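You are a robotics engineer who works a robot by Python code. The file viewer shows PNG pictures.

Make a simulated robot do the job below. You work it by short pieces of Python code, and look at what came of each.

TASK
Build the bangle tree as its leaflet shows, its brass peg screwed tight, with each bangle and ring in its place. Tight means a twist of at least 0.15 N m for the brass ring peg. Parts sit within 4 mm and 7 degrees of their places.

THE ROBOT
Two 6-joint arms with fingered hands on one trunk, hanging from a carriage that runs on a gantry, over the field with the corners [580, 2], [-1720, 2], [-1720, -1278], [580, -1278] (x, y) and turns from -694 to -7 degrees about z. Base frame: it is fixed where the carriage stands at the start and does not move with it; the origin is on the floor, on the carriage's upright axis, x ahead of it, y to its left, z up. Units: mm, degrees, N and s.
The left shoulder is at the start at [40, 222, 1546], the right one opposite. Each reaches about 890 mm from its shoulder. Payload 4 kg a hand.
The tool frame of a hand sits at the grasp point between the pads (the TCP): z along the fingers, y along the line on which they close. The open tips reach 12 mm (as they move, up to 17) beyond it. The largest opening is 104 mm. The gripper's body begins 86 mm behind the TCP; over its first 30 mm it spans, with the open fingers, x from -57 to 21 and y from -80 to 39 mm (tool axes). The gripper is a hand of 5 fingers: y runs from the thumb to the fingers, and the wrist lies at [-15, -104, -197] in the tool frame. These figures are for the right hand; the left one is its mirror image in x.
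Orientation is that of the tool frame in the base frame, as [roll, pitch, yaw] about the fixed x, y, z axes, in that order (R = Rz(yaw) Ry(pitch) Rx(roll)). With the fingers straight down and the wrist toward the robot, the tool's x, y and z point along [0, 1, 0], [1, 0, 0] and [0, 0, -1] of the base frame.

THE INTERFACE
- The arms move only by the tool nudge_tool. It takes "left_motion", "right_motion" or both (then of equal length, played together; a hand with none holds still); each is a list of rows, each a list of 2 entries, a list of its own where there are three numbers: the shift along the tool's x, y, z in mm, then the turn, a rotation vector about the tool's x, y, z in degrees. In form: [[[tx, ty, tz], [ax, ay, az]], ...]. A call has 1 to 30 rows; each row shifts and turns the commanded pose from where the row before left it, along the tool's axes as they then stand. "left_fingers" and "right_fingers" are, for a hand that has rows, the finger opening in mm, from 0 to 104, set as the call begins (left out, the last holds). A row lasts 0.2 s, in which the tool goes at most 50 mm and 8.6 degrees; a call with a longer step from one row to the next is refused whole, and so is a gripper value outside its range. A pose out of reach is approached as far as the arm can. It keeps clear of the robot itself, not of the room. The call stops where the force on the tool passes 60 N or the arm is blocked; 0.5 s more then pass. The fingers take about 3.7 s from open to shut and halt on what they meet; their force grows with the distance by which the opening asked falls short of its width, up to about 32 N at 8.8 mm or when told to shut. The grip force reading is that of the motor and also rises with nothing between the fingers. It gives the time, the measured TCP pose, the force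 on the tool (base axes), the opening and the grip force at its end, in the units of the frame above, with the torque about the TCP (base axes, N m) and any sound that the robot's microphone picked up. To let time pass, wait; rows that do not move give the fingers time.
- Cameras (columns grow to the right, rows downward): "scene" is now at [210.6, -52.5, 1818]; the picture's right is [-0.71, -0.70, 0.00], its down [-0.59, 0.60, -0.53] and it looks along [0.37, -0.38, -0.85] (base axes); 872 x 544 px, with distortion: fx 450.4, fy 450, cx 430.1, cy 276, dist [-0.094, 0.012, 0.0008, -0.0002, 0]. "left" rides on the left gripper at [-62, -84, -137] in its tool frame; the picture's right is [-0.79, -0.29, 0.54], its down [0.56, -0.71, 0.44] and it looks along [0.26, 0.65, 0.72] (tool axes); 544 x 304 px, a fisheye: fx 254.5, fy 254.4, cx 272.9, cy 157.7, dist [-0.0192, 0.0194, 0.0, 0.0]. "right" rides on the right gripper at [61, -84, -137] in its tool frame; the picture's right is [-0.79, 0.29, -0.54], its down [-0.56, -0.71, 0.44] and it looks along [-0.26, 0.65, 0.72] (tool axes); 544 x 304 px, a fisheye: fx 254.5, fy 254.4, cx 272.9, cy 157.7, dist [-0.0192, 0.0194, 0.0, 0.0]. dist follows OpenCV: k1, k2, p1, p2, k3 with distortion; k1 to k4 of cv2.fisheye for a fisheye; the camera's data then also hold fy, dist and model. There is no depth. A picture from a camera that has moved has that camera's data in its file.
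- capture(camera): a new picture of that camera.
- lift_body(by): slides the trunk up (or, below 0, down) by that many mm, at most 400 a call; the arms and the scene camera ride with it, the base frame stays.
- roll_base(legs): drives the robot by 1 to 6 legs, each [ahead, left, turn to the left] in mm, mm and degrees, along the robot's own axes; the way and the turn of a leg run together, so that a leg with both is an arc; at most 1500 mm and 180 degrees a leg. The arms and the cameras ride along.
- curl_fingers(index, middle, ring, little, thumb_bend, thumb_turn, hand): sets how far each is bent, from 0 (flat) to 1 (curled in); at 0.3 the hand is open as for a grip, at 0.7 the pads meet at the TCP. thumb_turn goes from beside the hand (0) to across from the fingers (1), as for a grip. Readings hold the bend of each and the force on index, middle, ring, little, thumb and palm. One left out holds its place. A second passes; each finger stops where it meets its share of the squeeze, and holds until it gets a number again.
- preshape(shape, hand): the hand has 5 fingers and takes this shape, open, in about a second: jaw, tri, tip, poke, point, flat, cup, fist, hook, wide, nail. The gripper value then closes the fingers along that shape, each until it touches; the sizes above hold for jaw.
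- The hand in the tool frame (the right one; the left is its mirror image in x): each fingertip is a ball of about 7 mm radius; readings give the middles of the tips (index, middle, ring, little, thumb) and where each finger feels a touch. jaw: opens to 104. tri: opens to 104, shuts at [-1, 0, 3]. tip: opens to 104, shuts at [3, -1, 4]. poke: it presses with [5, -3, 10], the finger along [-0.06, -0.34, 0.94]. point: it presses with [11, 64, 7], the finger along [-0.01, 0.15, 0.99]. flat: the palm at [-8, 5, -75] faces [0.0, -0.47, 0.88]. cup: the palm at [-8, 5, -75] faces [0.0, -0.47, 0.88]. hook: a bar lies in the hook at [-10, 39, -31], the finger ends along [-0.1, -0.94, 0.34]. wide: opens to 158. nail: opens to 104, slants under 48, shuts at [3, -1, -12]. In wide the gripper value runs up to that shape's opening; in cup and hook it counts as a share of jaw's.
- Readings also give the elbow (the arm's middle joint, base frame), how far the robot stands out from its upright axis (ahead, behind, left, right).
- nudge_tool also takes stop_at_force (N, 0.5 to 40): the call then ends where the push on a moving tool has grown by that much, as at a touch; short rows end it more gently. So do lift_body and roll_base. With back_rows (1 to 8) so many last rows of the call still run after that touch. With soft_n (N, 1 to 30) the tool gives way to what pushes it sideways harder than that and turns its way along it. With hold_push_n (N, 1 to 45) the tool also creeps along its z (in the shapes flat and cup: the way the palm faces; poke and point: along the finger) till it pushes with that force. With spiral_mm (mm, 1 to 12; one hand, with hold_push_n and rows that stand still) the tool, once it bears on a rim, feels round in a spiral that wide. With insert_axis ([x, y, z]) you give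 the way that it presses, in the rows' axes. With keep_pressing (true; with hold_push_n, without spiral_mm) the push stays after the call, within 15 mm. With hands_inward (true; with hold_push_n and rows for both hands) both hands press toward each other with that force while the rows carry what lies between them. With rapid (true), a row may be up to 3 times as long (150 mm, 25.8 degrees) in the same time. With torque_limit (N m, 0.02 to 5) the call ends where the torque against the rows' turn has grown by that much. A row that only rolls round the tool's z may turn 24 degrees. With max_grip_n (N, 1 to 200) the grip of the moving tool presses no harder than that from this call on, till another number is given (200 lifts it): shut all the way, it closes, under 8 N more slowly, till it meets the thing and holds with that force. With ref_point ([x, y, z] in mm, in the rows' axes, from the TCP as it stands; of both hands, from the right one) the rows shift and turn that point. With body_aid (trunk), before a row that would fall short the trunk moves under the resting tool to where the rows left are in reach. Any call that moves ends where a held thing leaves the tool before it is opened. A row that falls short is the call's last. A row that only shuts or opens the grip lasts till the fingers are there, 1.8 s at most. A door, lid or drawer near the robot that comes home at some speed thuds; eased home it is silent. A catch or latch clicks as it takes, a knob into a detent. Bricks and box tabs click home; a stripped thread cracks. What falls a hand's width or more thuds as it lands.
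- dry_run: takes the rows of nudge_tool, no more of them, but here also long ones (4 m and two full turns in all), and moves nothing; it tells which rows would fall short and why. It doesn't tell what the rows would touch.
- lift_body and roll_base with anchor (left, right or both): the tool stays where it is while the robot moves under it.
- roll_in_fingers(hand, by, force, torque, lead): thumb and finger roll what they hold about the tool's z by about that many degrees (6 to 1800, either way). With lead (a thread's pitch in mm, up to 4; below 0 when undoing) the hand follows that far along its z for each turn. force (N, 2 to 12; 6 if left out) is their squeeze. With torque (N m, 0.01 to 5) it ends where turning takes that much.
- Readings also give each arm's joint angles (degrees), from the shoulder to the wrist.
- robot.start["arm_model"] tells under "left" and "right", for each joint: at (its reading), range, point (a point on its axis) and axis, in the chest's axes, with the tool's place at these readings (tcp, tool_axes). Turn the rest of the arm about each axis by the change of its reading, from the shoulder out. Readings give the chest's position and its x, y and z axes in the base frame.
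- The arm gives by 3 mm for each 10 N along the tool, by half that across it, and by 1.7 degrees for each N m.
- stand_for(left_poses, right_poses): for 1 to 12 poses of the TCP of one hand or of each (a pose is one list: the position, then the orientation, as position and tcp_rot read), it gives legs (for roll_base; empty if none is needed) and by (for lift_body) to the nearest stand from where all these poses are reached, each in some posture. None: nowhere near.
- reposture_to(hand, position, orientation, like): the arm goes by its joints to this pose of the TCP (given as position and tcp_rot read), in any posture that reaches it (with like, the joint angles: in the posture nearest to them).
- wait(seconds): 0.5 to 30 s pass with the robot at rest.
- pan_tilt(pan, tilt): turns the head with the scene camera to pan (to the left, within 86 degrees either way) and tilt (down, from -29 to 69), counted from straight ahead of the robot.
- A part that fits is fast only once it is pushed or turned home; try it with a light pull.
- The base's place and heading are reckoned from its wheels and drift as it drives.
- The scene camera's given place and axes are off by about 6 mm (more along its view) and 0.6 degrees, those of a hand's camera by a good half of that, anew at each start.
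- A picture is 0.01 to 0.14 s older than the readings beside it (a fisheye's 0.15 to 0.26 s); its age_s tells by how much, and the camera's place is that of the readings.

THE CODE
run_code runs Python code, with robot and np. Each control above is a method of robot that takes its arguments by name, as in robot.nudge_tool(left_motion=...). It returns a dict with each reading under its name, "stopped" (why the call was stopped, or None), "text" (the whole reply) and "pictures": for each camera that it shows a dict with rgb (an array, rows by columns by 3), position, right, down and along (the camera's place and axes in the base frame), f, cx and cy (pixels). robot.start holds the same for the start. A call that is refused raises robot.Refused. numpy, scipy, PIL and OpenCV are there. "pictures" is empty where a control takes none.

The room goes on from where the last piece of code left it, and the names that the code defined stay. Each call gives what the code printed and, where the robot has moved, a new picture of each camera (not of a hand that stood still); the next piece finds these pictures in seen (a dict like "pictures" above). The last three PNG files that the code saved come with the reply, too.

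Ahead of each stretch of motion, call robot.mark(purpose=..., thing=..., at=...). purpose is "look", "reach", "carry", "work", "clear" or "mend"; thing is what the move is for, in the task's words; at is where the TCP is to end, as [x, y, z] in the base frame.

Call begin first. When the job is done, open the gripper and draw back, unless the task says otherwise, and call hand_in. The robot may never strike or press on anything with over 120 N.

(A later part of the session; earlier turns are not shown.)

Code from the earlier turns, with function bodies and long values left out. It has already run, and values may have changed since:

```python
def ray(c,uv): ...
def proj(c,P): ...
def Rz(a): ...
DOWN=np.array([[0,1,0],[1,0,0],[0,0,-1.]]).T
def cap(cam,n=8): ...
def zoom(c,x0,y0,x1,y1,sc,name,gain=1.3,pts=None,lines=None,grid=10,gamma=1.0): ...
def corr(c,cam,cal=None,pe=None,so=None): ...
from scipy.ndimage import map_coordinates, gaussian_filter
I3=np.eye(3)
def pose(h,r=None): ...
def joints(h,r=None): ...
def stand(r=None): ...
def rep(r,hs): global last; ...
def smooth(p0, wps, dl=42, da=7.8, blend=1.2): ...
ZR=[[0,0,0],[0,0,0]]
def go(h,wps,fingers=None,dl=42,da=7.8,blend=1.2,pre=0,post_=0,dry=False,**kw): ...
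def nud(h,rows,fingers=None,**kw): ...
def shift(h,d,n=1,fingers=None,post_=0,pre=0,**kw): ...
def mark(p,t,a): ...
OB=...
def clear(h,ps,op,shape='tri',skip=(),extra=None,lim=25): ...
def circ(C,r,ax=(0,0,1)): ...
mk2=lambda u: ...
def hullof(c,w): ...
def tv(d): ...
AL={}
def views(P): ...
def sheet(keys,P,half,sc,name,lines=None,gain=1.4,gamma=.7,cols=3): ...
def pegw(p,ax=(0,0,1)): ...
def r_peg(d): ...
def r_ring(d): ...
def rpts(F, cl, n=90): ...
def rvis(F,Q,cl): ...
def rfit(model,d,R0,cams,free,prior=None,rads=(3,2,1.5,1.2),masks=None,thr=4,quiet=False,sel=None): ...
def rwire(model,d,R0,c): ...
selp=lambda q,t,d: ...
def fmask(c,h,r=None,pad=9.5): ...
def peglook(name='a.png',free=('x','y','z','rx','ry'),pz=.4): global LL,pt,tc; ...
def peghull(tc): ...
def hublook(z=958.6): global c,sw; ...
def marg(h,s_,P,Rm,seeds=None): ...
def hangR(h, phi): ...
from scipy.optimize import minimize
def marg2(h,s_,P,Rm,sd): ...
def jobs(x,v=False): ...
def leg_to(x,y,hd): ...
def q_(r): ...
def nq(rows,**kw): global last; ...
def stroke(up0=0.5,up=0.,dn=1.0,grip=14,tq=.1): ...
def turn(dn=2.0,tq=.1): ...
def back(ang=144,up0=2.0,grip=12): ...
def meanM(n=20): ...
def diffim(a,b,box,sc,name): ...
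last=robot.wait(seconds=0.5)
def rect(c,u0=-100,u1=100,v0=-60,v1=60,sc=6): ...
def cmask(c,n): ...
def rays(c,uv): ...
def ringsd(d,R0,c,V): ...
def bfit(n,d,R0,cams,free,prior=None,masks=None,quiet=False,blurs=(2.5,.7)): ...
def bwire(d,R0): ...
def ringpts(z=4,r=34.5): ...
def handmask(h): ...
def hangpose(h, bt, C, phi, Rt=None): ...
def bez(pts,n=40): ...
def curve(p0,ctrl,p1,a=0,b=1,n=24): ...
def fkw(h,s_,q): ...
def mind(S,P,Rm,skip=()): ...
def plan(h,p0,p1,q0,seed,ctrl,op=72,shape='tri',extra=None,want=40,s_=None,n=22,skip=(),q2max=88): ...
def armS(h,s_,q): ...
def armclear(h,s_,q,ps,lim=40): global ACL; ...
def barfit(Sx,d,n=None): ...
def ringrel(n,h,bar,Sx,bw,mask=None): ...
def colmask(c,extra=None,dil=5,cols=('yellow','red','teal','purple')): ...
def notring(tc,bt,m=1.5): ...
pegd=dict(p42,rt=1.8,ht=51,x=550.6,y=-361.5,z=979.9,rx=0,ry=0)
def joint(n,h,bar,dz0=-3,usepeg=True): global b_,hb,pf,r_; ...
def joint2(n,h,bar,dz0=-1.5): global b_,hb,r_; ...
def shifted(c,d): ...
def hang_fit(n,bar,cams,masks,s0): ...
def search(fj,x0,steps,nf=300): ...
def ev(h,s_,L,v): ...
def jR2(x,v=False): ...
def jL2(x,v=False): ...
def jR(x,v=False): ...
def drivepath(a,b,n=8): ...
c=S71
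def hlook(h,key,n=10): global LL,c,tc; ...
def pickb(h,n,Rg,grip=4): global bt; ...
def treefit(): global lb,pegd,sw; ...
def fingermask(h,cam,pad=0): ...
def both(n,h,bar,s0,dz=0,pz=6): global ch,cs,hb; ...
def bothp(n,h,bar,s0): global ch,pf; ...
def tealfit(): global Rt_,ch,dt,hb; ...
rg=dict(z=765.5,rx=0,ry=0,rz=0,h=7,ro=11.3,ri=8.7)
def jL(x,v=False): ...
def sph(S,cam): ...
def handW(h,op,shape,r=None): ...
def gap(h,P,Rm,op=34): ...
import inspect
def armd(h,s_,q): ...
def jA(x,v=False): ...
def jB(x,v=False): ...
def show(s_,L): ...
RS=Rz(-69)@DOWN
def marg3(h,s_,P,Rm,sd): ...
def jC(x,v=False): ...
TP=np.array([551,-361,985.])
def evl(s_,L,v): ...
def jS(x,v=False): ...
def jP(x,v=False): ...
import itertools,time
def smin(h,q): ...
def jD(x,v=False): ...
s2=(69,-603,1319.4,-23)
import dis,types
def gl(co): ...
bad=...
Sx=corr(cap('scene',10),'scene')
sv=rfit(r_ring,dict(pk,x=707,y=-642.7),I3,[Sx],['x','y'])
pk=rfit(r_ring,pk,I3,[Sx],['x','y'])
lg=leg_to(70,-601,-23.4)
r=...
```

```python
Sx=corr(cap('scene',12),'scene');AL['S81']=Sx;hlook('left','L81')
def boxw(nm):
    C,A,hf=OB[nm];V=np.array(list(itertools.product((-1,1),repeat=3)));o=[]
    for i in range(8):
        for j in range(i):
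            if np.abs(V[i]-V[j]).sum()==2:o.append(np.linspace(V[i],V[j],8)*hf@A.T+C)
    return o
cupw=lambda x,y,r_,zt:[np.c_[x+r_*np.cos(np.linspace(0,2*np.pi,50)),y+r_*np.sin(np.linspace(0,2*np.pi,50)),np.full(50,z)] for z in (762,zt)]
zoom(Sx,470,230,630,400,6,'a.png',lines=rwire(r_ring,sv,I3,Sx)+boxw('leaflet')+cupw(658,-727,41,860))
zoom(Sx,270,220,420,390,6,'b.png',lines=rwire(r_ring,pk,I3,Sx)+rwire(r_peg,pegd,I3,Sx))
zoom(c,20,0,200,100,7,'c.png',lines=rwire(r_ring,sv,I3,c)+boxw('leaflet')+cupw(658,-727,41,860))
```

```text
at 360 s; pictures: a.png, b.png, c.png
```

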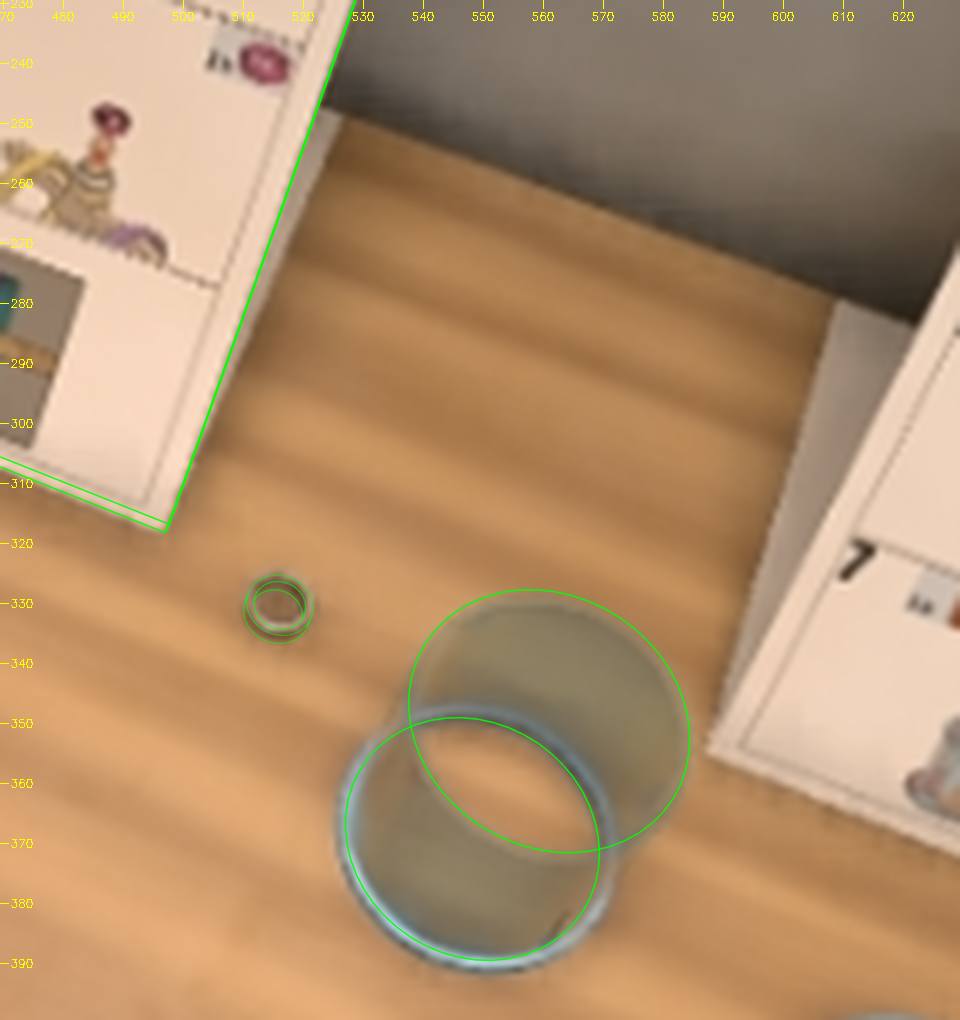

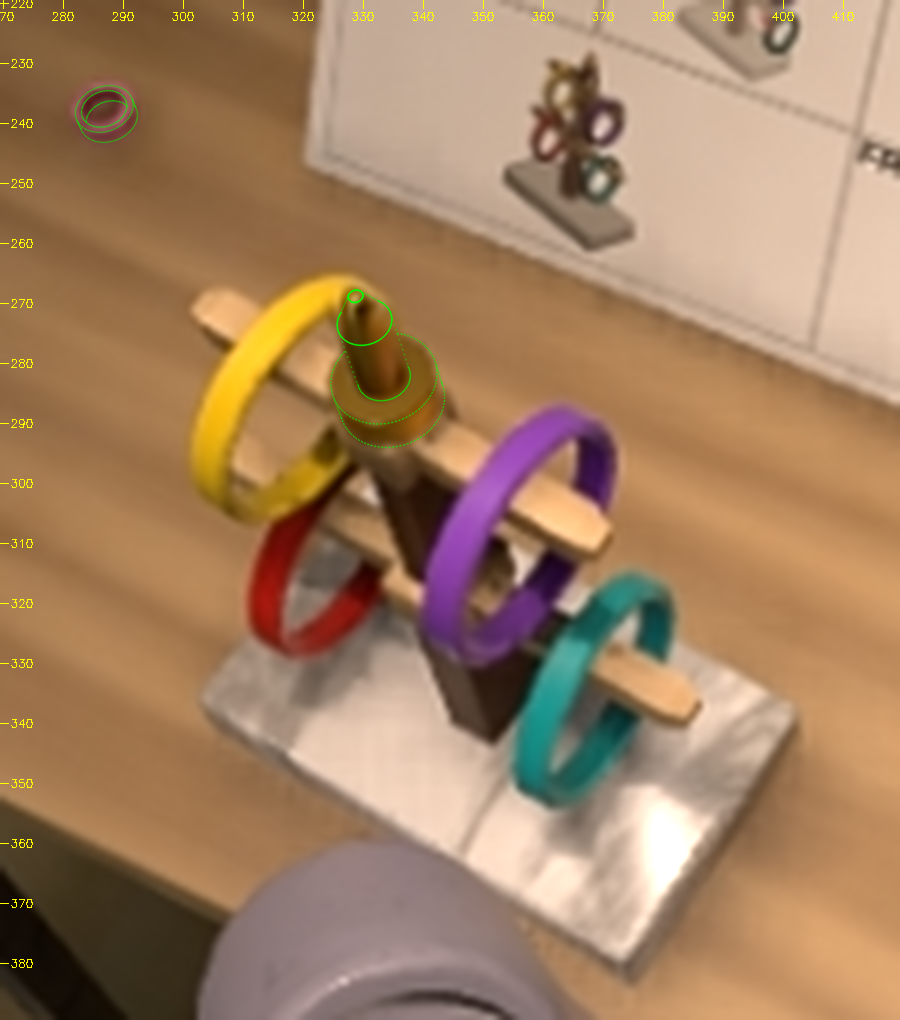

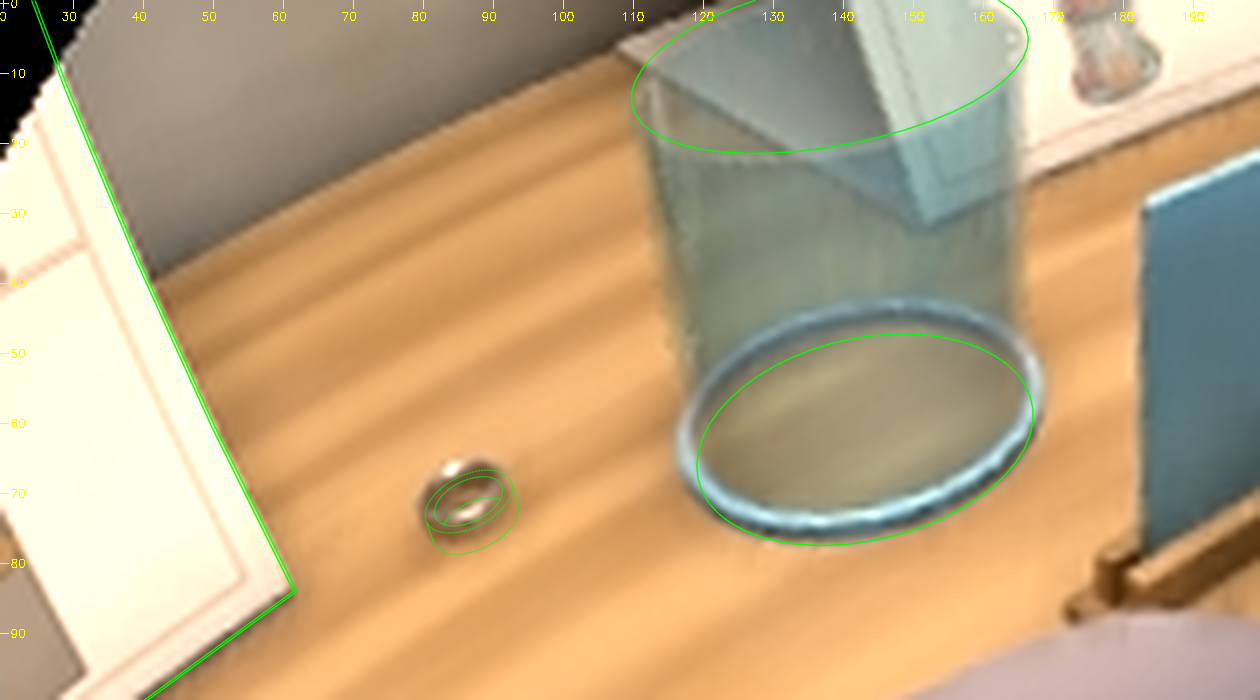

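```python
pegd=rfit(r_peg,pegd,I3,[Sx],['x','y'],sel=selp,rads=(2,1.5,1));pk=rfit(r_ring,pk,I3,[Sx],['x','y'],rads=(1.5,1.2,1));sv=rfit(r_ring,sv,I3,[Sx],['x','y'],rads=(1.5,1.2,1))
OB['cup']=(np.array([658,-727,811.]),Rz(30),np.array([42,42,50.]))
SV=np.array([706.5,-642.5,754.]);P1=SV+[-3,4,105]
w=plan('left',pose('left'),(P1,RS),joints('left'),[25,1,80,28,-80,-45],[(480,-630,900),(620,-630,930)],op=56,shape='nail')
go('left',w,dry=True)
mark('reach','silver ring',SV)
r=rep(robot.preshape(shape='nail',hand='left'),['left'])
```

```text
{'x': 550.74, 'y': -360.32} n [211] mad 0.15
{'x': 707.77, 'y': -93.74} n [154] mad 0.31
{'x': 707.4, 'y': -642.17} n [167] mad 0.28
 arm {'purple': (32, 4), 'sbar': (29, 5)} end [ 27.   4.  79.  30. -79. -45.] min [-23.  -2.  79.  30. -91. -45.] max [ 27.   6. 130.  41. -79.   7.] err 0.000
clearance 21 rows {'cup': (20.6, 20, [-6.0, 42.0, -7.0]), 'leaflet': (39.0, 20, [44.0, 12.0, -35.0])}
[[351.0, -624.0, 867.0], [406.0, -627.0, 871.0], [459.0, -631.0, 876.0], [514.0, -633.0, 886.0], [569.0, -634.0, 898.0], [624.0, -633.0, 908.0], [671.0, -633.0, 907.0], [701.0, -636.0, 878.0]]
11 every row is in reach
left fingertips at the last pose, as now bent (base frame): [[711.0, -686.0, 854.0], [729.0, -679.0, 854.0], [725.0, -622.0, 913.0], [739.0, -613.0, 920.0], [686.0, -591.0, 855.0]]
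t 361.3 stopped: None
  left [351.3, -624.1, 867.0] [-160.9, 44.2, 62.4] F [-0.2, 0.4, -0.4] M [0.0, 0.01, 0.01] open 93.1 grip 0.1 [0.0, 0.1, 0.0, 0.0, 0.0, 0.1] 
   tips [[-11.0, 57.3, 3.2], [9.6, -3.9, -42.0], [26.4, -6.8, -55.0], [41.7, -9.9, -62.4], [0.1, -59.0, 1.0]] q [-23.9, -2.3, 0.0, 131.0, 41.6, -88.4, 7.9]
at 361 s; pictures: scene, left
```

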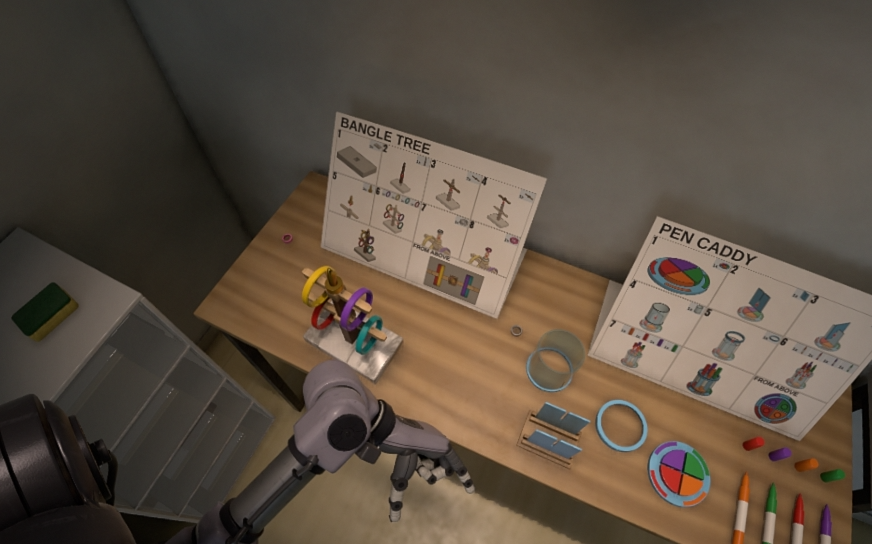

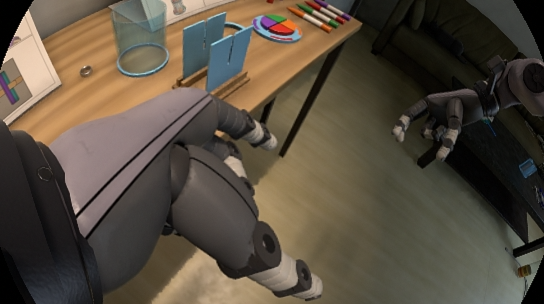

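```python
P1=SV+[0,4,105]
w=plan('left',pose('left'),(P1,RS),joints('left'),[25,1,80,28,-80,-45],[(480,-630,900),(620,-630,930)],op=56,shape='nail')
n=len(w);w=[(p[0]+np.array([0,-26,28])*np.sin(np.pi*((i+1)/n)**.75),p[1]) for i,p in enumerate(w)]
sm=smooth(pose('left'),w,34);armclear('left',stand(),joints('left'),sm,70);clear('left',sm[:7],100,'nail',lim=60);clear('left',sm[7:],60,'nail',lim=60);go('left',w,dl=34,dry=True)
```

```text
arm {'purple': (32, 4), 'sbar': (29, 5)} end [ 27.   4.  78.  30. -79. -45.] min [-22.  -2.  78.  30. -91. -45.] max [ 27.   6. 130.  41. -79.   7.] err 0.000
clearance 21 rows {'cup': (23.2, 20, [-6.0, 42.0, -7.0]), 'leaflet': (37.2, 20, [44.0, 12.0, -35.0])}
[[351.0, -624.0, 867.0], [406.0, -627.0, 871.0], [459.0, -630.0, 876.0], [513.0, -632.0, 884.0], [568.0, -633.0, 897.0], [623.0, -632.0, 908.0], [672.0, -631.0, 909.0], [704.0, -635.0, 879.0]]
 arm {'purple': (55, 1), 'sbar': (59, 2)} end [ 27.   4.  78.  30. -79. -45.] min [-22.  -5.  78.  30. -97. -45.] max [ 27.   5. 131.  40. -79.   7.] err 0.000
clearance 7 rows {'dividers': (39.7, 4, [-6.0, 57.0, 4.0]), 'cup': (54.1, 6, [-6.0, 57.0, 4.0])}
clearance 7 rows {'cup': (22.9, 6, [-6.0, 43.0, -7.0]), 'leaflet': (37.2, 6, [44.0, 12.0, -35.0])}
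14 every row is in reach
left fingertips at the last pose, as now bent (base frame): [[716.0, -695.0, 855.0], [714.0, -630.0, 905.0], [728.0, -622.0, 913.0], [741.0, -613.0, 920.0], [684.0, -582.0, 857.0]]
at 364 s; pictures: scene
```

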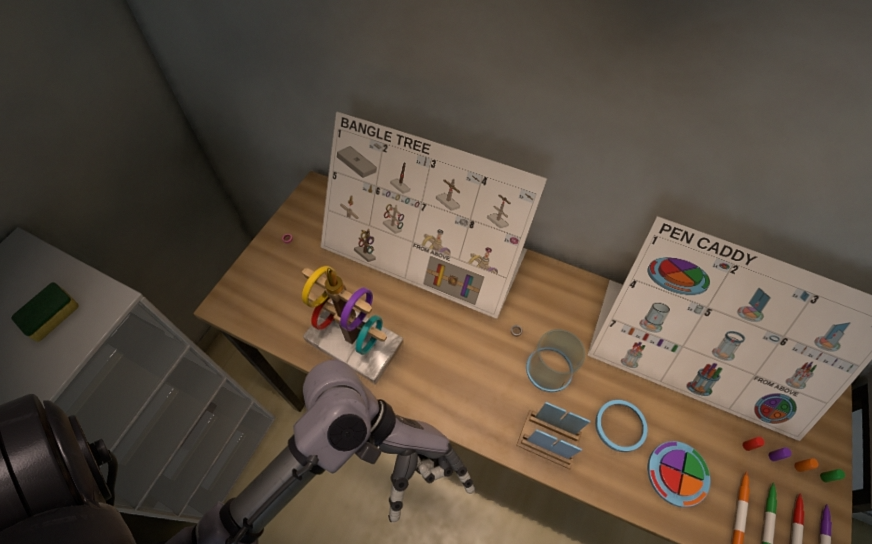

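```python
r=go('left',w,fingers=33,dl=34,post_=2,max_grip_n=200);print(stand())
hlook('left','L82');Sx=corr(cap('scene',8),'scene');AL['S82']=Sx
zoom(c,100,0,460,304,3,'a.png',lines=rwire(r_ring,sv,I3,c)+cupw(658,-727,41,860),grid=20)
zoom(Sx,430,220,620,400,5,'b.png')
```

```text
t 368.9 stopped: None
  left [706.2, -637.7, 856.5] [-179.9, 0.0, 20.9] F [0.4, -0.4, -0.9] M [-0.01, -0.01, 0.01] open 32.8 grip 0.0 [0.0, 0.0, 0.0, 0.0, 0.0, 0.0] 
   tips [[-8.2, 23.2, -12.7], [9.7, -3.3, -47.8], [26.4, -6.8, -55.0], [41.7, -9.9, -62.4], [-1.2, -24.4, -13.2]] q [27.0, 3.9, 0.0, 78.4, 29.9, -79.4, -45.2]
   | left_mean force: [0.26, 0.42, -0.63]
   | right_mean force: [0.15, 0.11, -0.11]
   | left joints allow a turn about the tool's z of: [60.0, -70.0]
(69.1, -604.0, 1321.5, np.float64(-23.496509631903994))
at 369 s; pictures: scene, left, a.png, b.png
```

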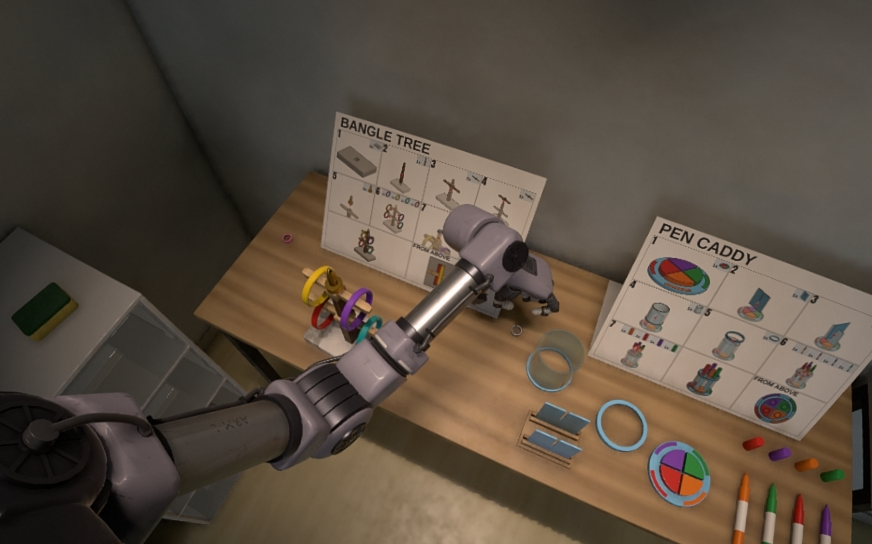

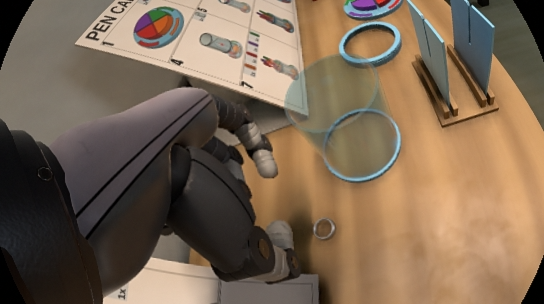

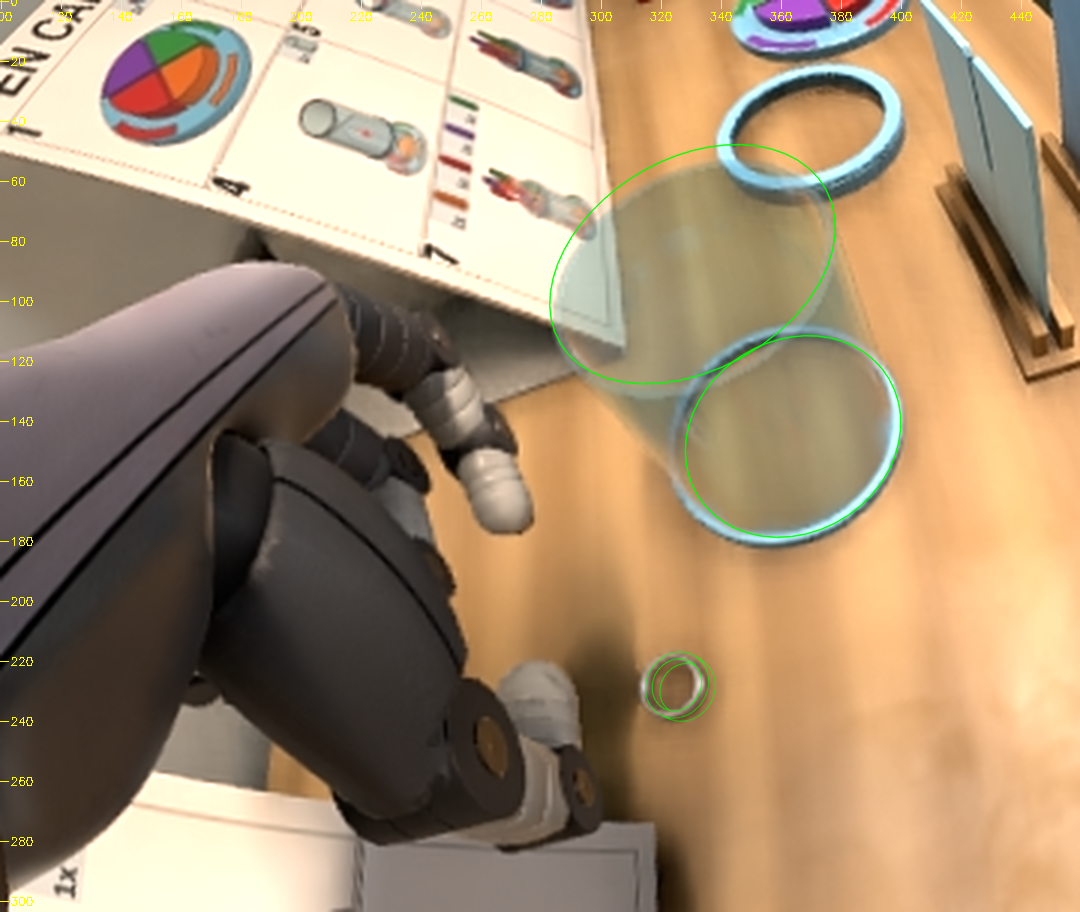

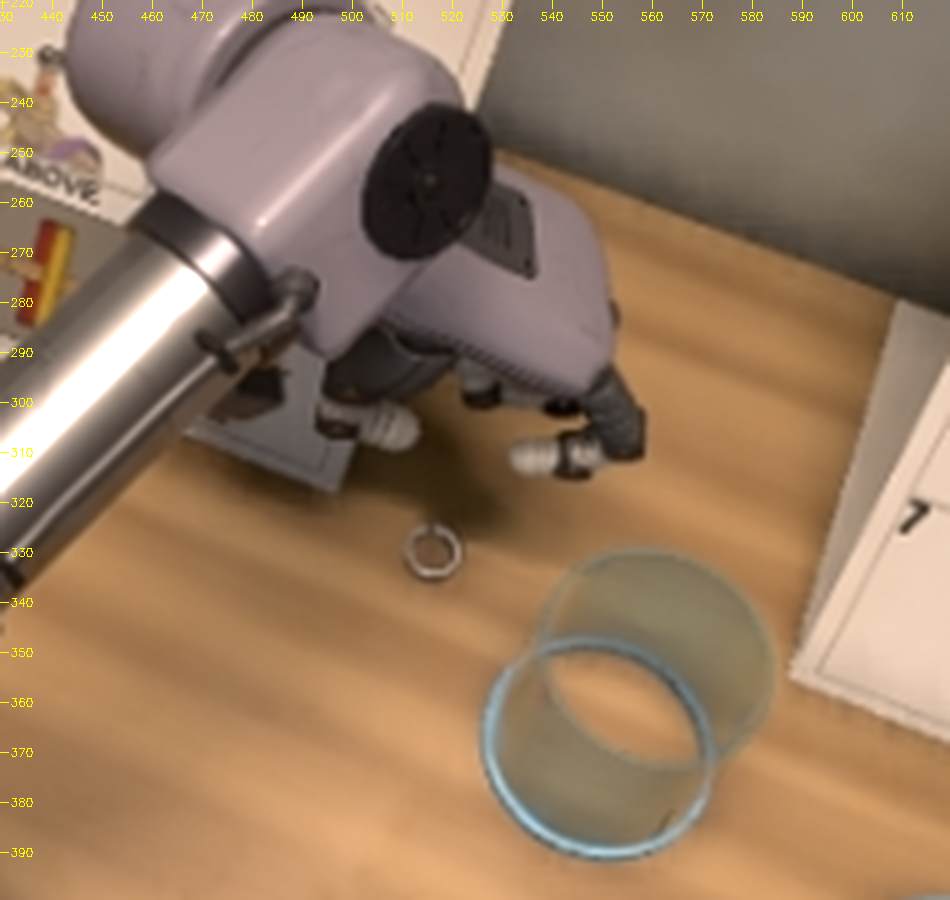

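```python
def tri2(cs,us):
    A=np.zeros((3,3));b=np.zeros(3)
    for k,u in zip(cs,us):
        d=ray(k,np.array([u],float))[0];d/=np.linalg.norm(d);M=np.eye(3)-np.outer(d,d);A+=M;b+=M@k['position']
    X=np.linalg.solve(A,b);return X,[np.round(proj(k,X[None])[0]-u,1).tolist() for k,u in zip(cs,us)]
P,Rm=pose('left')
for nm,a,b in [('itip',(535.5,311),(268,169)),('idip',(544,311.5),(260,146)),('ipip',(554,307),(239,114)),('ttip',(509,305.5),(279,231)),('tip_',(498,303),(279,266)),('ring',(516,329.5),(323.5,227.6))]:
    X,e=tri2([Sx,c],[np.array(a),np.array(b)]);print(nm,X.round(1),(Rm.T@(X-P)).round(1),e)
tips=np.array(last['left_fingertips'])@Rm.T+P
zoom(c,295,200,355,255,14,'a.png',lines=[circ([707.4,-642.2,768.5],9.8)])
zoom(Sx,485,285,565,345,12,'b.png',pts=tips,lines=[circ([707.4,-642.2,768.5],9.8)],gain=1.6,gamma=.8)
zoom(c,200,90,330,290,5,'c.png',pts=tips,gain=1.4,gamma=.8)
```

```text
itip [ 707.4 -662.5  866.7] [ -7.7  23.6 -10.2] [[0.0, -0.2], [0.5, -0.1]]
idip [ 707.7 -676.5  876. ] [-12.4  36.7 -19.6] [[0.1, -0.4], [0.9, -0.2]]
ipip [ 708.8 -688.8  900.1] [-15.8  48.5 -43.7] [[0.0, -0.1], [0.3, -0.1]]
ttip [ 693.6 -615.3  874.5] [ -3.8 -25.4 -17.9] [[0.1, -0.2], [0.8, -0.1]]
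tip_ [ 690.6 -595.3  876.5] [  0.6 -45.2 -20. ] [[0.1, -1.1], [3.5, -0.8]]
ring [ 708.4 -642.4  768.7] [ 0.4  5.3 87.8] [[0.2, -0.2], [0.6, 0.2]]
at 369 s; pictures: a.png, b.png, c.png
```

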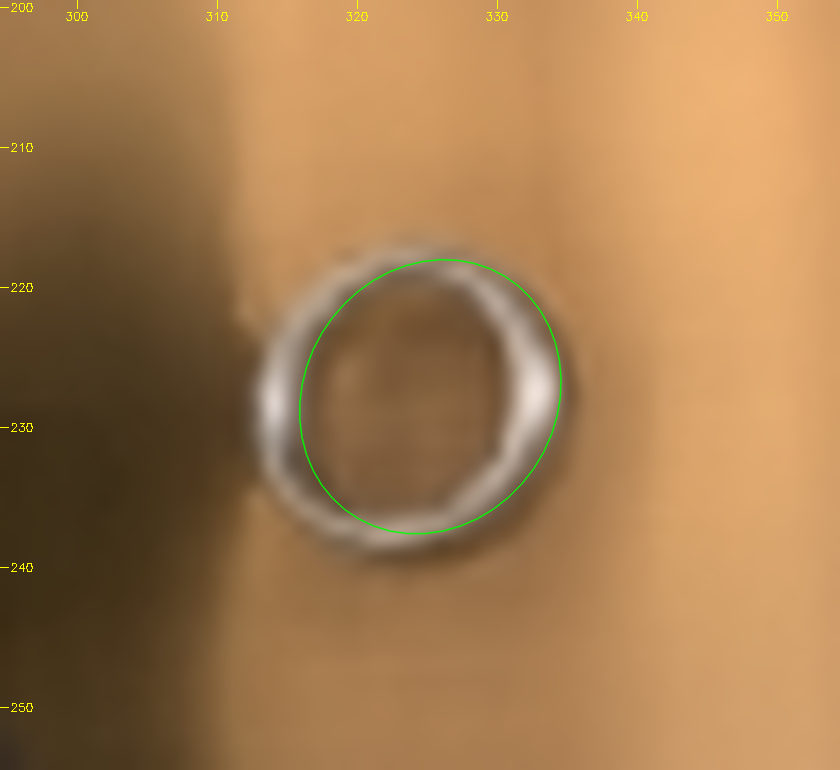

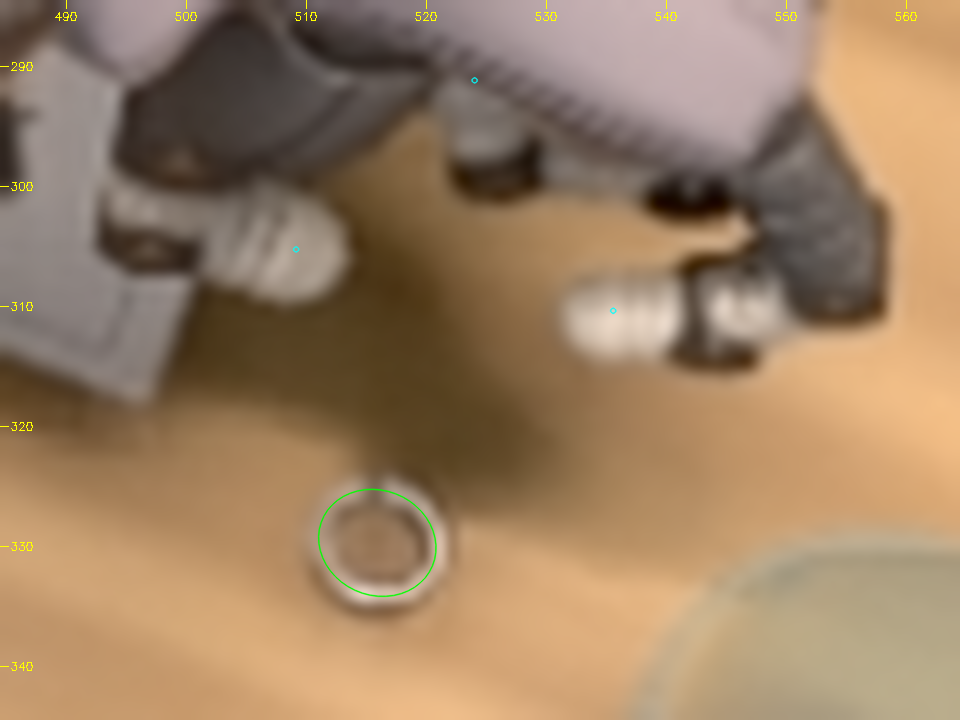

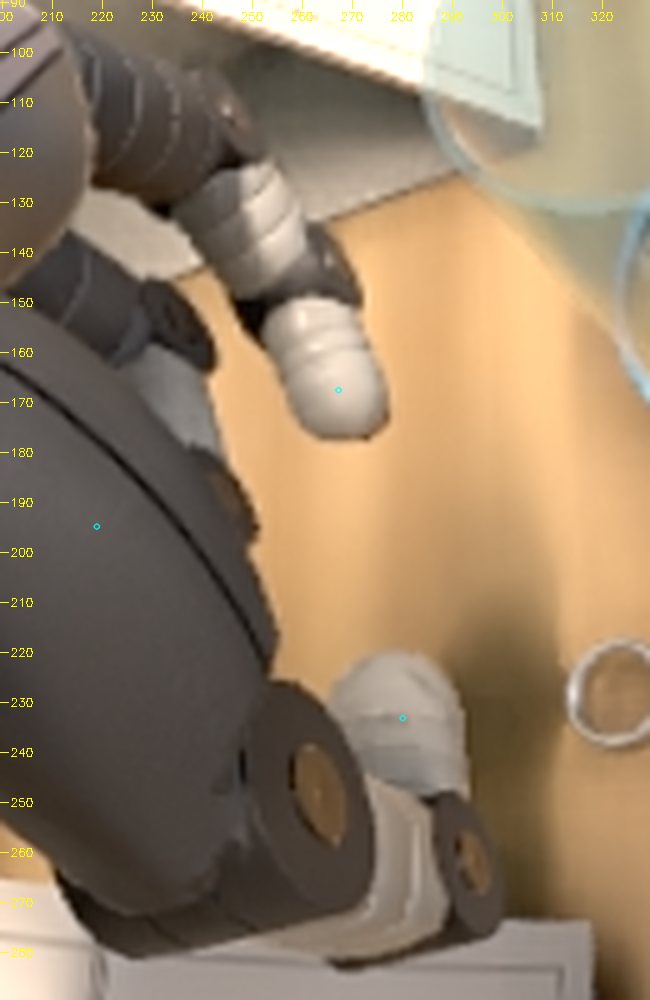

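```python
print('leaflet corner',tri2([AL['S81'],c],[np.array([497.3,317.3]),np.array([318.3,274.])]))
SVr=np.array([708.5,-642.4,0]);NC=np.array([-4.3,-.7,0]);RS2=Rz(-70)@DOWN
Pg=SVr-RS2@NC+[0,0,762]
w=[(Pg+[-1,0,55],RS2,26),(Pg+[0,0,18],RS2,22),(Pg,RS2,10)]
print([gap('left',p[0],p[1]) for p in smooth(pose('left'),w)],gap('left',Pg-[0,0,6],RS2))
armclear('left',stand(),joints('left'),smooth(pose('left'),w),70)
r=go('left',w,post_=2)
hlook('left','L83');Sx=corr(cap('scene',8),'scene');AL['S83']=Sx
P,Rm=pose('left');tips=np.array(last['left_fingertips'])@Rm.T+P
zoom(c,215,130,345,270,7,'a.png',pts=tips,lines=[circ([708.5,-642.4,768.6],9.8)],gain=1.6,gamma=.7)
zoom(Sx,475,295,565,365,11,'b.png',pts=tips,lines=[circ([708.5,-642.4,768.6],9.8)],gain=1.6,gamma=.7)
```

```text
leaflet corner (array([ 718.06, -598.26,  766.7 ]), [[-0.3, 0.2], [-0.7, -0.4]])
[(33, 28), (28, 24), (20, 23), (15, 20), (14, 21), (12, 21), (11, 21)] (10, 21)
 arm {'sbar': (58, 6), 'purple': (68, 6), 'leaflet': (58, 6)} end [ 31.   3.  55.  33. -63. -57.] min [ 27.   3.  55.  30. -78. -57.] max [ 31.   4.  76.  33. -63. -46.] err 0.000
t 370.7 stopped: None
  left [712.7, -643.2, 763.2] [179.8, 0.1, 19.8] F [-0.3, -0.4, 0.8] M [0.01, 0.02, -0.01] open 32.8 grip 0.0 [0.1, 0.1, 0.0, 0.1, 0.1, 0.1] 
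   tips [[-8.2, 23.2, -12.7], [9.7, -3.3, -47.8], [26.4, -6.8, -55.0], [41.7, -9.9, -62.4], [-1.2, -24.4, -13.2]] q [30.7, 3.4, 0.0, 55.8, 33.5, -63.5, -56.8]
   | left_mean force: [-0.15, 0.08, 0.19]
   | right_mean force: [-0.21, 0.0, 0.25]
   | left joints allow a turn about the tool's z of: [20.0, -130.0]
at 371 s; pictures: scene, left, a.png, b.png
```

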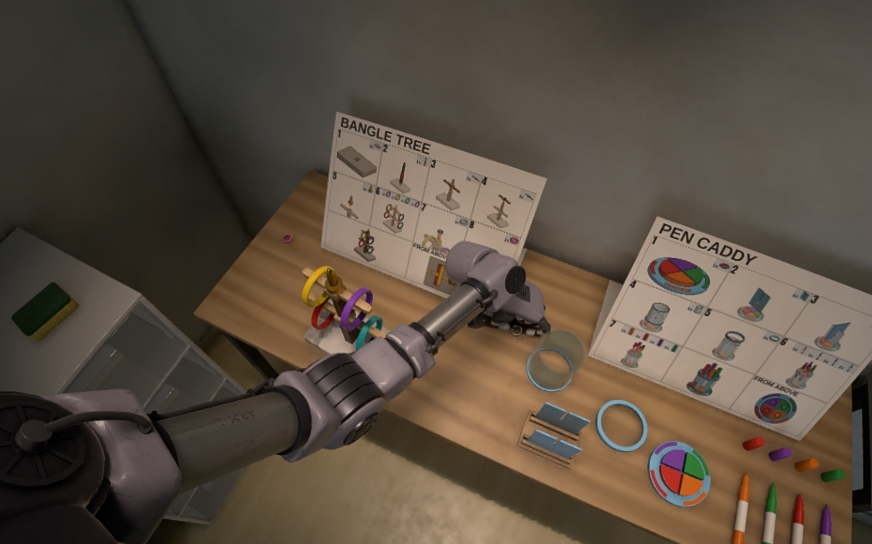

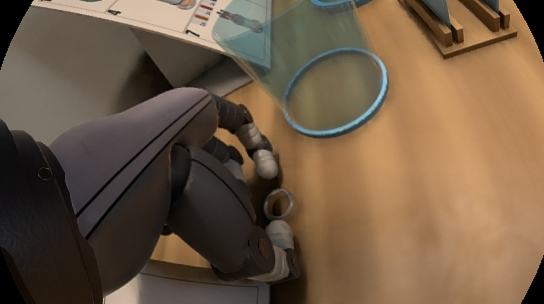

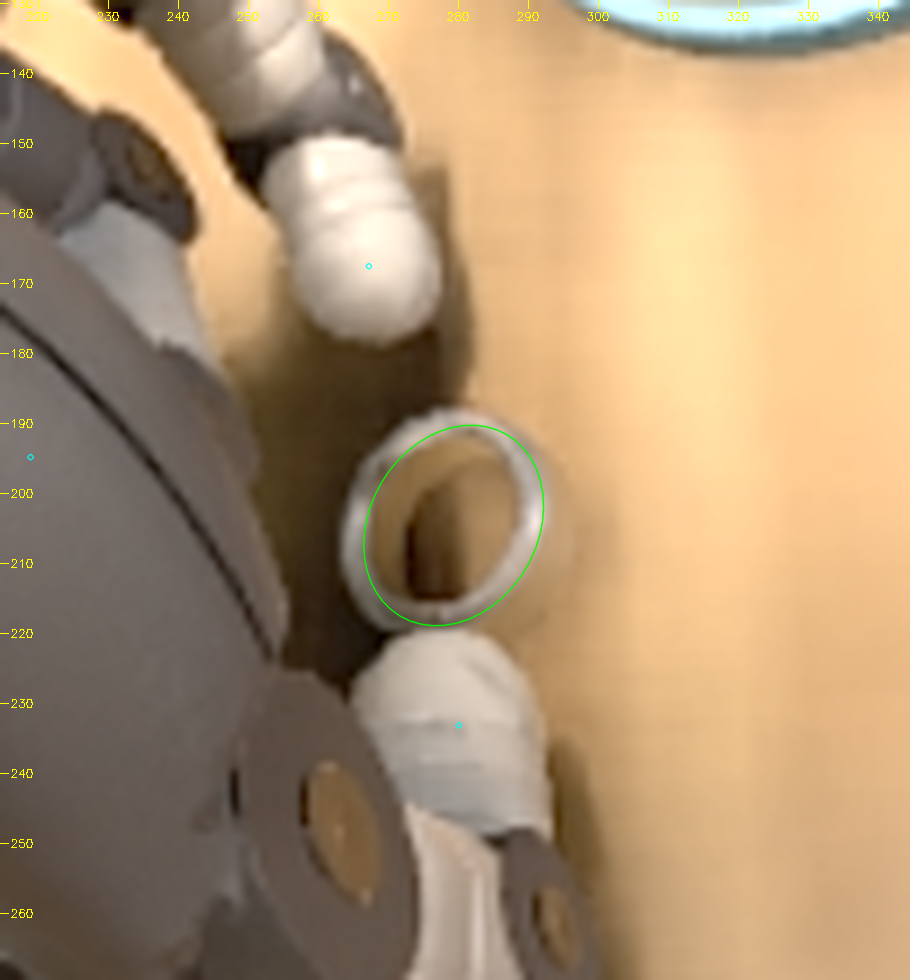

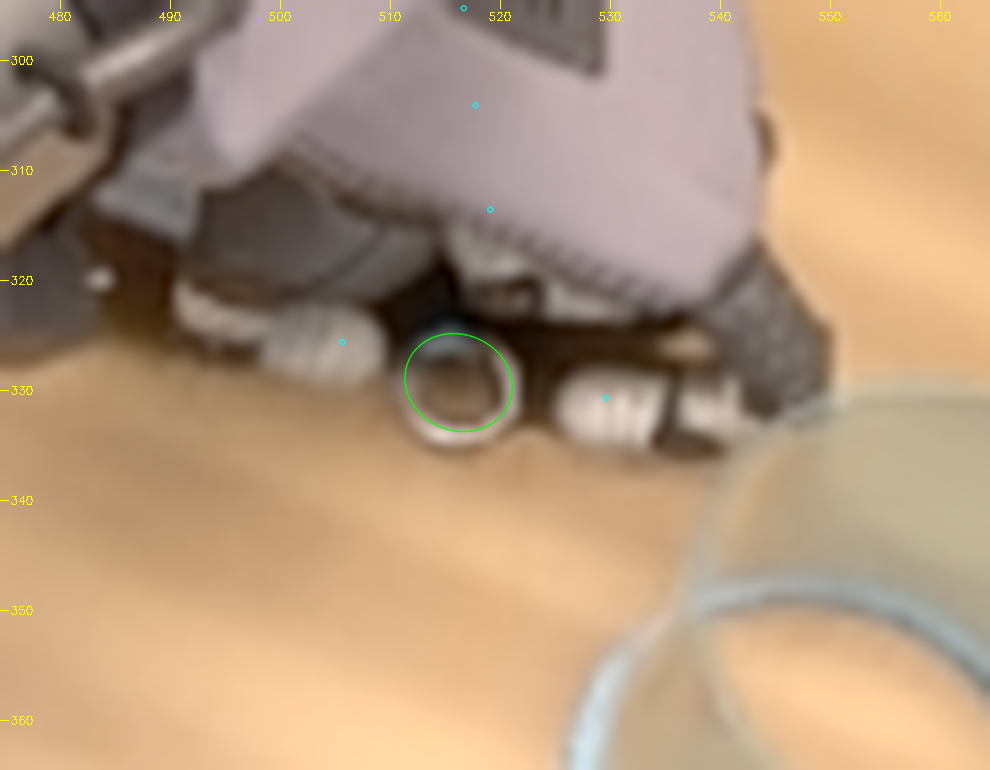

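```python
def topfit(k,C,r_,zfix=True):
    im=gaussian_filter(k['rgbf'][...,2],.6);t=np.linspace(0,2*np.pi,90,endpoint=False);U=np.c_[np.cos(t),np.sin(t),0*t]
    def sm_(x,dr):
        u=proj(k,np.array([x[0],x[1],C[2]])+U*(x[2]+dr));return map_coordinates(im,[u[:,1],u[:,0]],order=3)
    f=lambda x:-np.mean(np.log(sm_(x,0)+10)-.5*np.log(sm_(x,2.2)+10)-.5*np.log(sm_(x,-2.2)+10))
    x0=np.array([C[0],C[1],r_]);return minimize(f,x0,method='Nelder-Mead',options=dict(initial_simplex=np.vstack([x0,x0+np.diag([.8,.8,.3])]))).x
us=[];ks=['L82','L83','S82']
for k in ks:
    x=topfit(AL[k],[709,-642.4,768.6],10);print(k,x);us.append(proj(AL[k],np.array([[x[0],x[1],768.6]]))[0])
for idx in ([0,1],[1,2],[0,1,2]):
    X,e=tri2([AL[ks[i]] for i in idx],[us[i] for i in idx]);print(X,Rm.T@(X-P),e)
```

```text
L82 [ 709.65 -642.43    9.75]
L83 [ 709.8  -643.38    9.75]
S82 [ 707.79 -642.53    9.82]
[ 708.45 -641.99  771.1 ] [-3.6  -2.56 -7.9 ] [[0.2, -0.3], [-0.3, 0.4]]
[ 707.53 -642.37  770.8 ] [-4.6  -2.51 -7.6 ] [[1.2, -0.3], [0.1, -0.4]]
[ 708.55 -642.46  769.62] [-3.66 -2.08 -6.42] [[0.6, -0.4], [0.8, 0.5], [0.2, -0.5]]
at 371 s; pictures: none, as the robot has not moved
```

```python
r=nud('left',[[[.6,-1.2,2.5],[0,0,0]]]+[ZR]*4,hold_push_n=3)
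```

```text
t 372.0 stopped: None
  left [713.1, -642.1, 755.6] [179.8, 0.1, 19.8] F [-0.4, 0.8, 1.7] M [-0.04, 0.02, 0.0] open 32.8 grip 0.0 [1.5, 0.1, 0.0, 0.1, 0.4, 0.1] 
   tips [[-7.1, 22.1, -11.8], [9.7, -3.3, -47.8], [26.4, -6.8, -55.0], [41.7, -9.9, -62.4], [-1.2, -24.4, -13.2]] q [31.1, 3.4, 0.0, 53.7, 34.1, -62.0, -57.9]
   | left_mean force: [-0.16, -0.06, 0.08]
   | left_touch: [[-12.0, 17.9, -5.3], -, -, -, [-5.9, -20.5, -5.3]]
   | right_mean force: [0.05, 0.34, 0.2]
   | left joints allow a turn about the tool's z of: [20.0, -120.0]
at 372 s; pictures: scene, left
```

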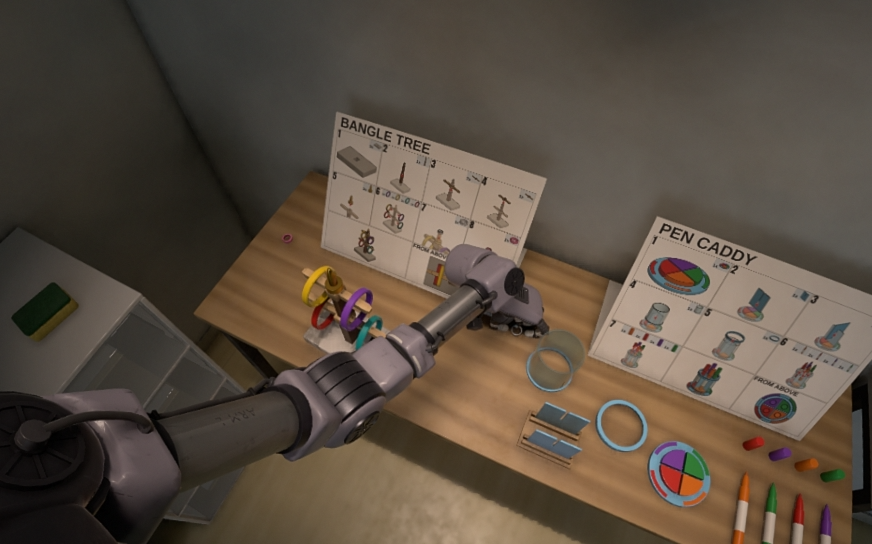

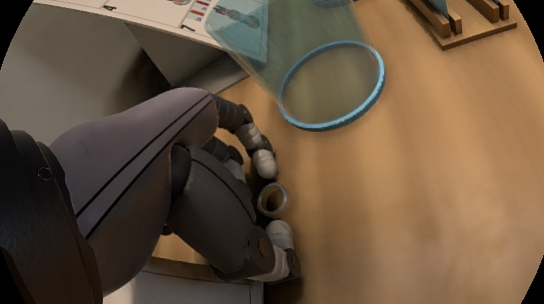

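```python
r=nud('left',[ZR]*4,fingers=0,hold_push_n=3,max_grip_n=5)
hlook('left','L84');Sx=corr(cap('scene',8),'scene');AL['S84']=Sx
zoom(c,225,140,325,250,8,'a.png',gain=1.8,gamma=.7)
zoom(Sx,485,305,555,355,12,'b.png',gain=1.6,gamma=.7)
```

```text
t 373.9 stopped: None
  left [712.5, -641.3, 754.2] [179.8, 0.1, 19.8] F [-1.9, 1.2, 4.7] M [0.0, 0.01, 0.0] open 16.6 grip 5.1 [5.7, 0.0, 0.0, 0.1, 7.3, 0.0] 
   tips [[-6.3, 12.8, -11.5], [9.6, -3.3, -56.3], [27.4, -6.7, -63.6], [42.0, -9.0, -68.4], [-0.8, -19.0, -13.5]] q [31.3, 3.5, 0.0, 53.3, 34.2, -62.0, -58.1]
   | left_mean force: [-0.74, -0.17, 3.23]
   | left_touch: [[-5.8, 9.5, -11.0], -, -, -, [-3.0, -13.0, -10.2]]
   | right_mean force: [0.05, 0.08, 0.11]
   | left joints allow a turn about the tool's z of: [20.0, -120.0]
at 374 s; pictures: scene, left, a.png, b.png
```

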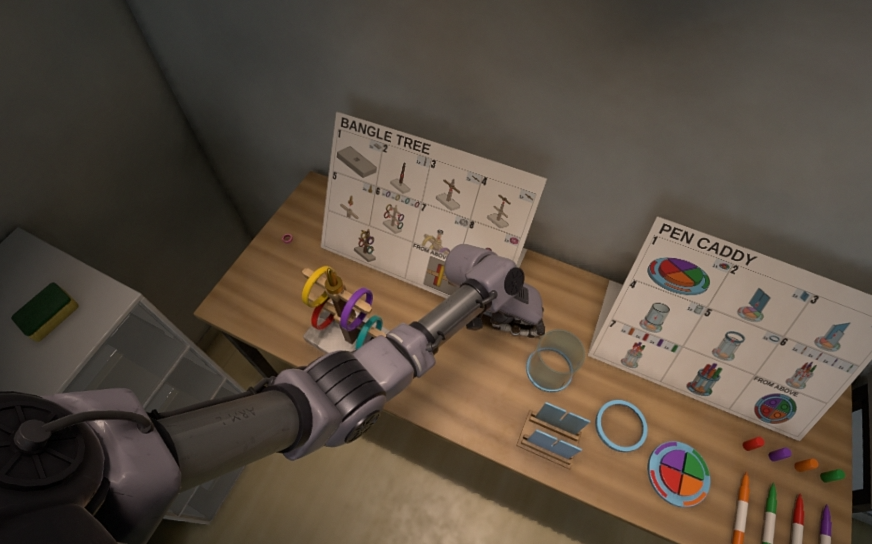

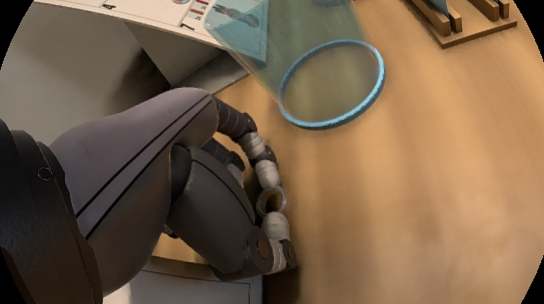

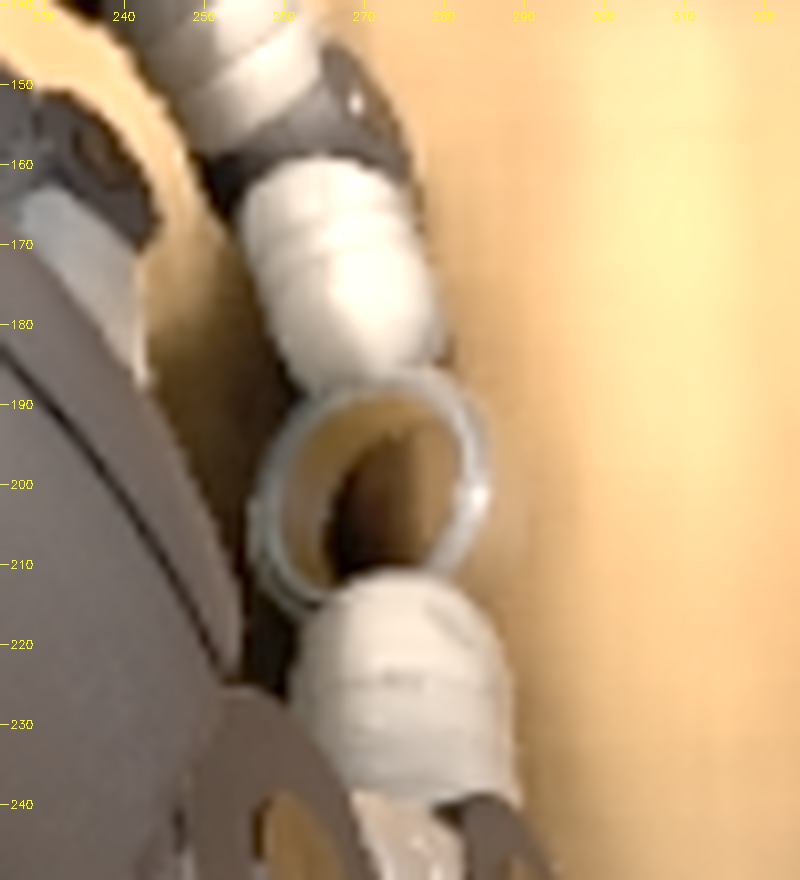

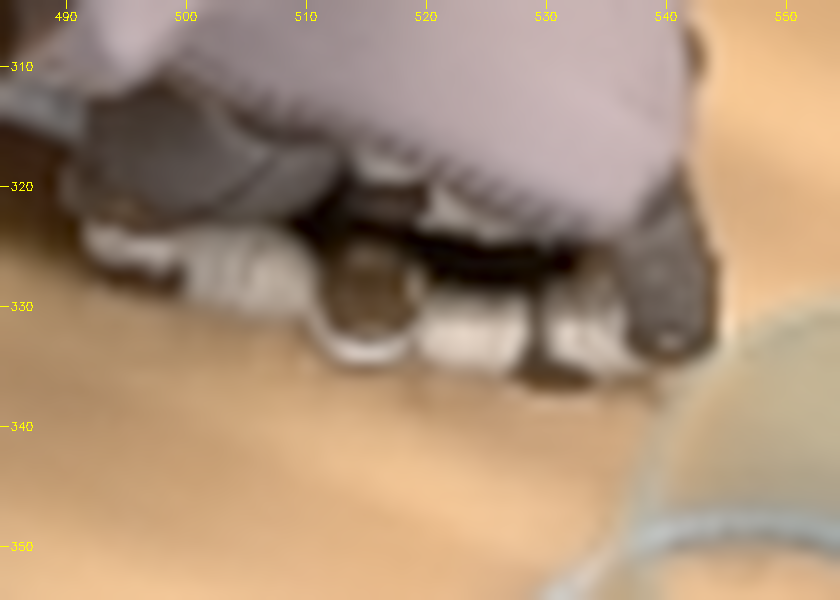

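```python
mark('carry','silver ring',TP)
r=shift('left',[0,0,40],5,post_=2)
hlook('left','L85');Sx=corr(cap('scene',8),'scene');AL['S85']=Sx
zoom(c,225,140,325,250,8,'a.png',gain=1.8,gamma=.7)
zoom(Sx,485,295,555,345,12,'b.png',gain=1.6,gamma=.7)
```

```text
t 375.4 stopped: None
  left [712.1, -640.9, 792.5] [179.7, 0.1, 19.9] F [0.0, 0.1, -0.3] M [-0.01, -0.02, -0.01] open 15.8 grip 5.6 [4.1, 0.1, 0.0, 0.0, 3.9, 0.0] 
   tips [[-6.3, 12.8, -11.5], [10.0, -3.2, -56.3], [27.2, -4.8, -64.3], [43.0, -8.2, -70.1], [-0.8, -19.0, -13.5]] q [29.0, 3.7, 0.0, 63.8, 32.3, -68.8, -53.1]
   | left_mean force: [-0.57, -0.07, 0.13]
   | left_touch: [[-5.5, 8.2, -12.4], -, -, -, [-1.4, -12.5, -13.3]]
   | right_mean force: [0.12, 0.28, 0.23]
   | left joints allow a turn about the tool's z of: [30.0, -140.0]
at 375 s; pictures: scene, left, a.png, b.png
```

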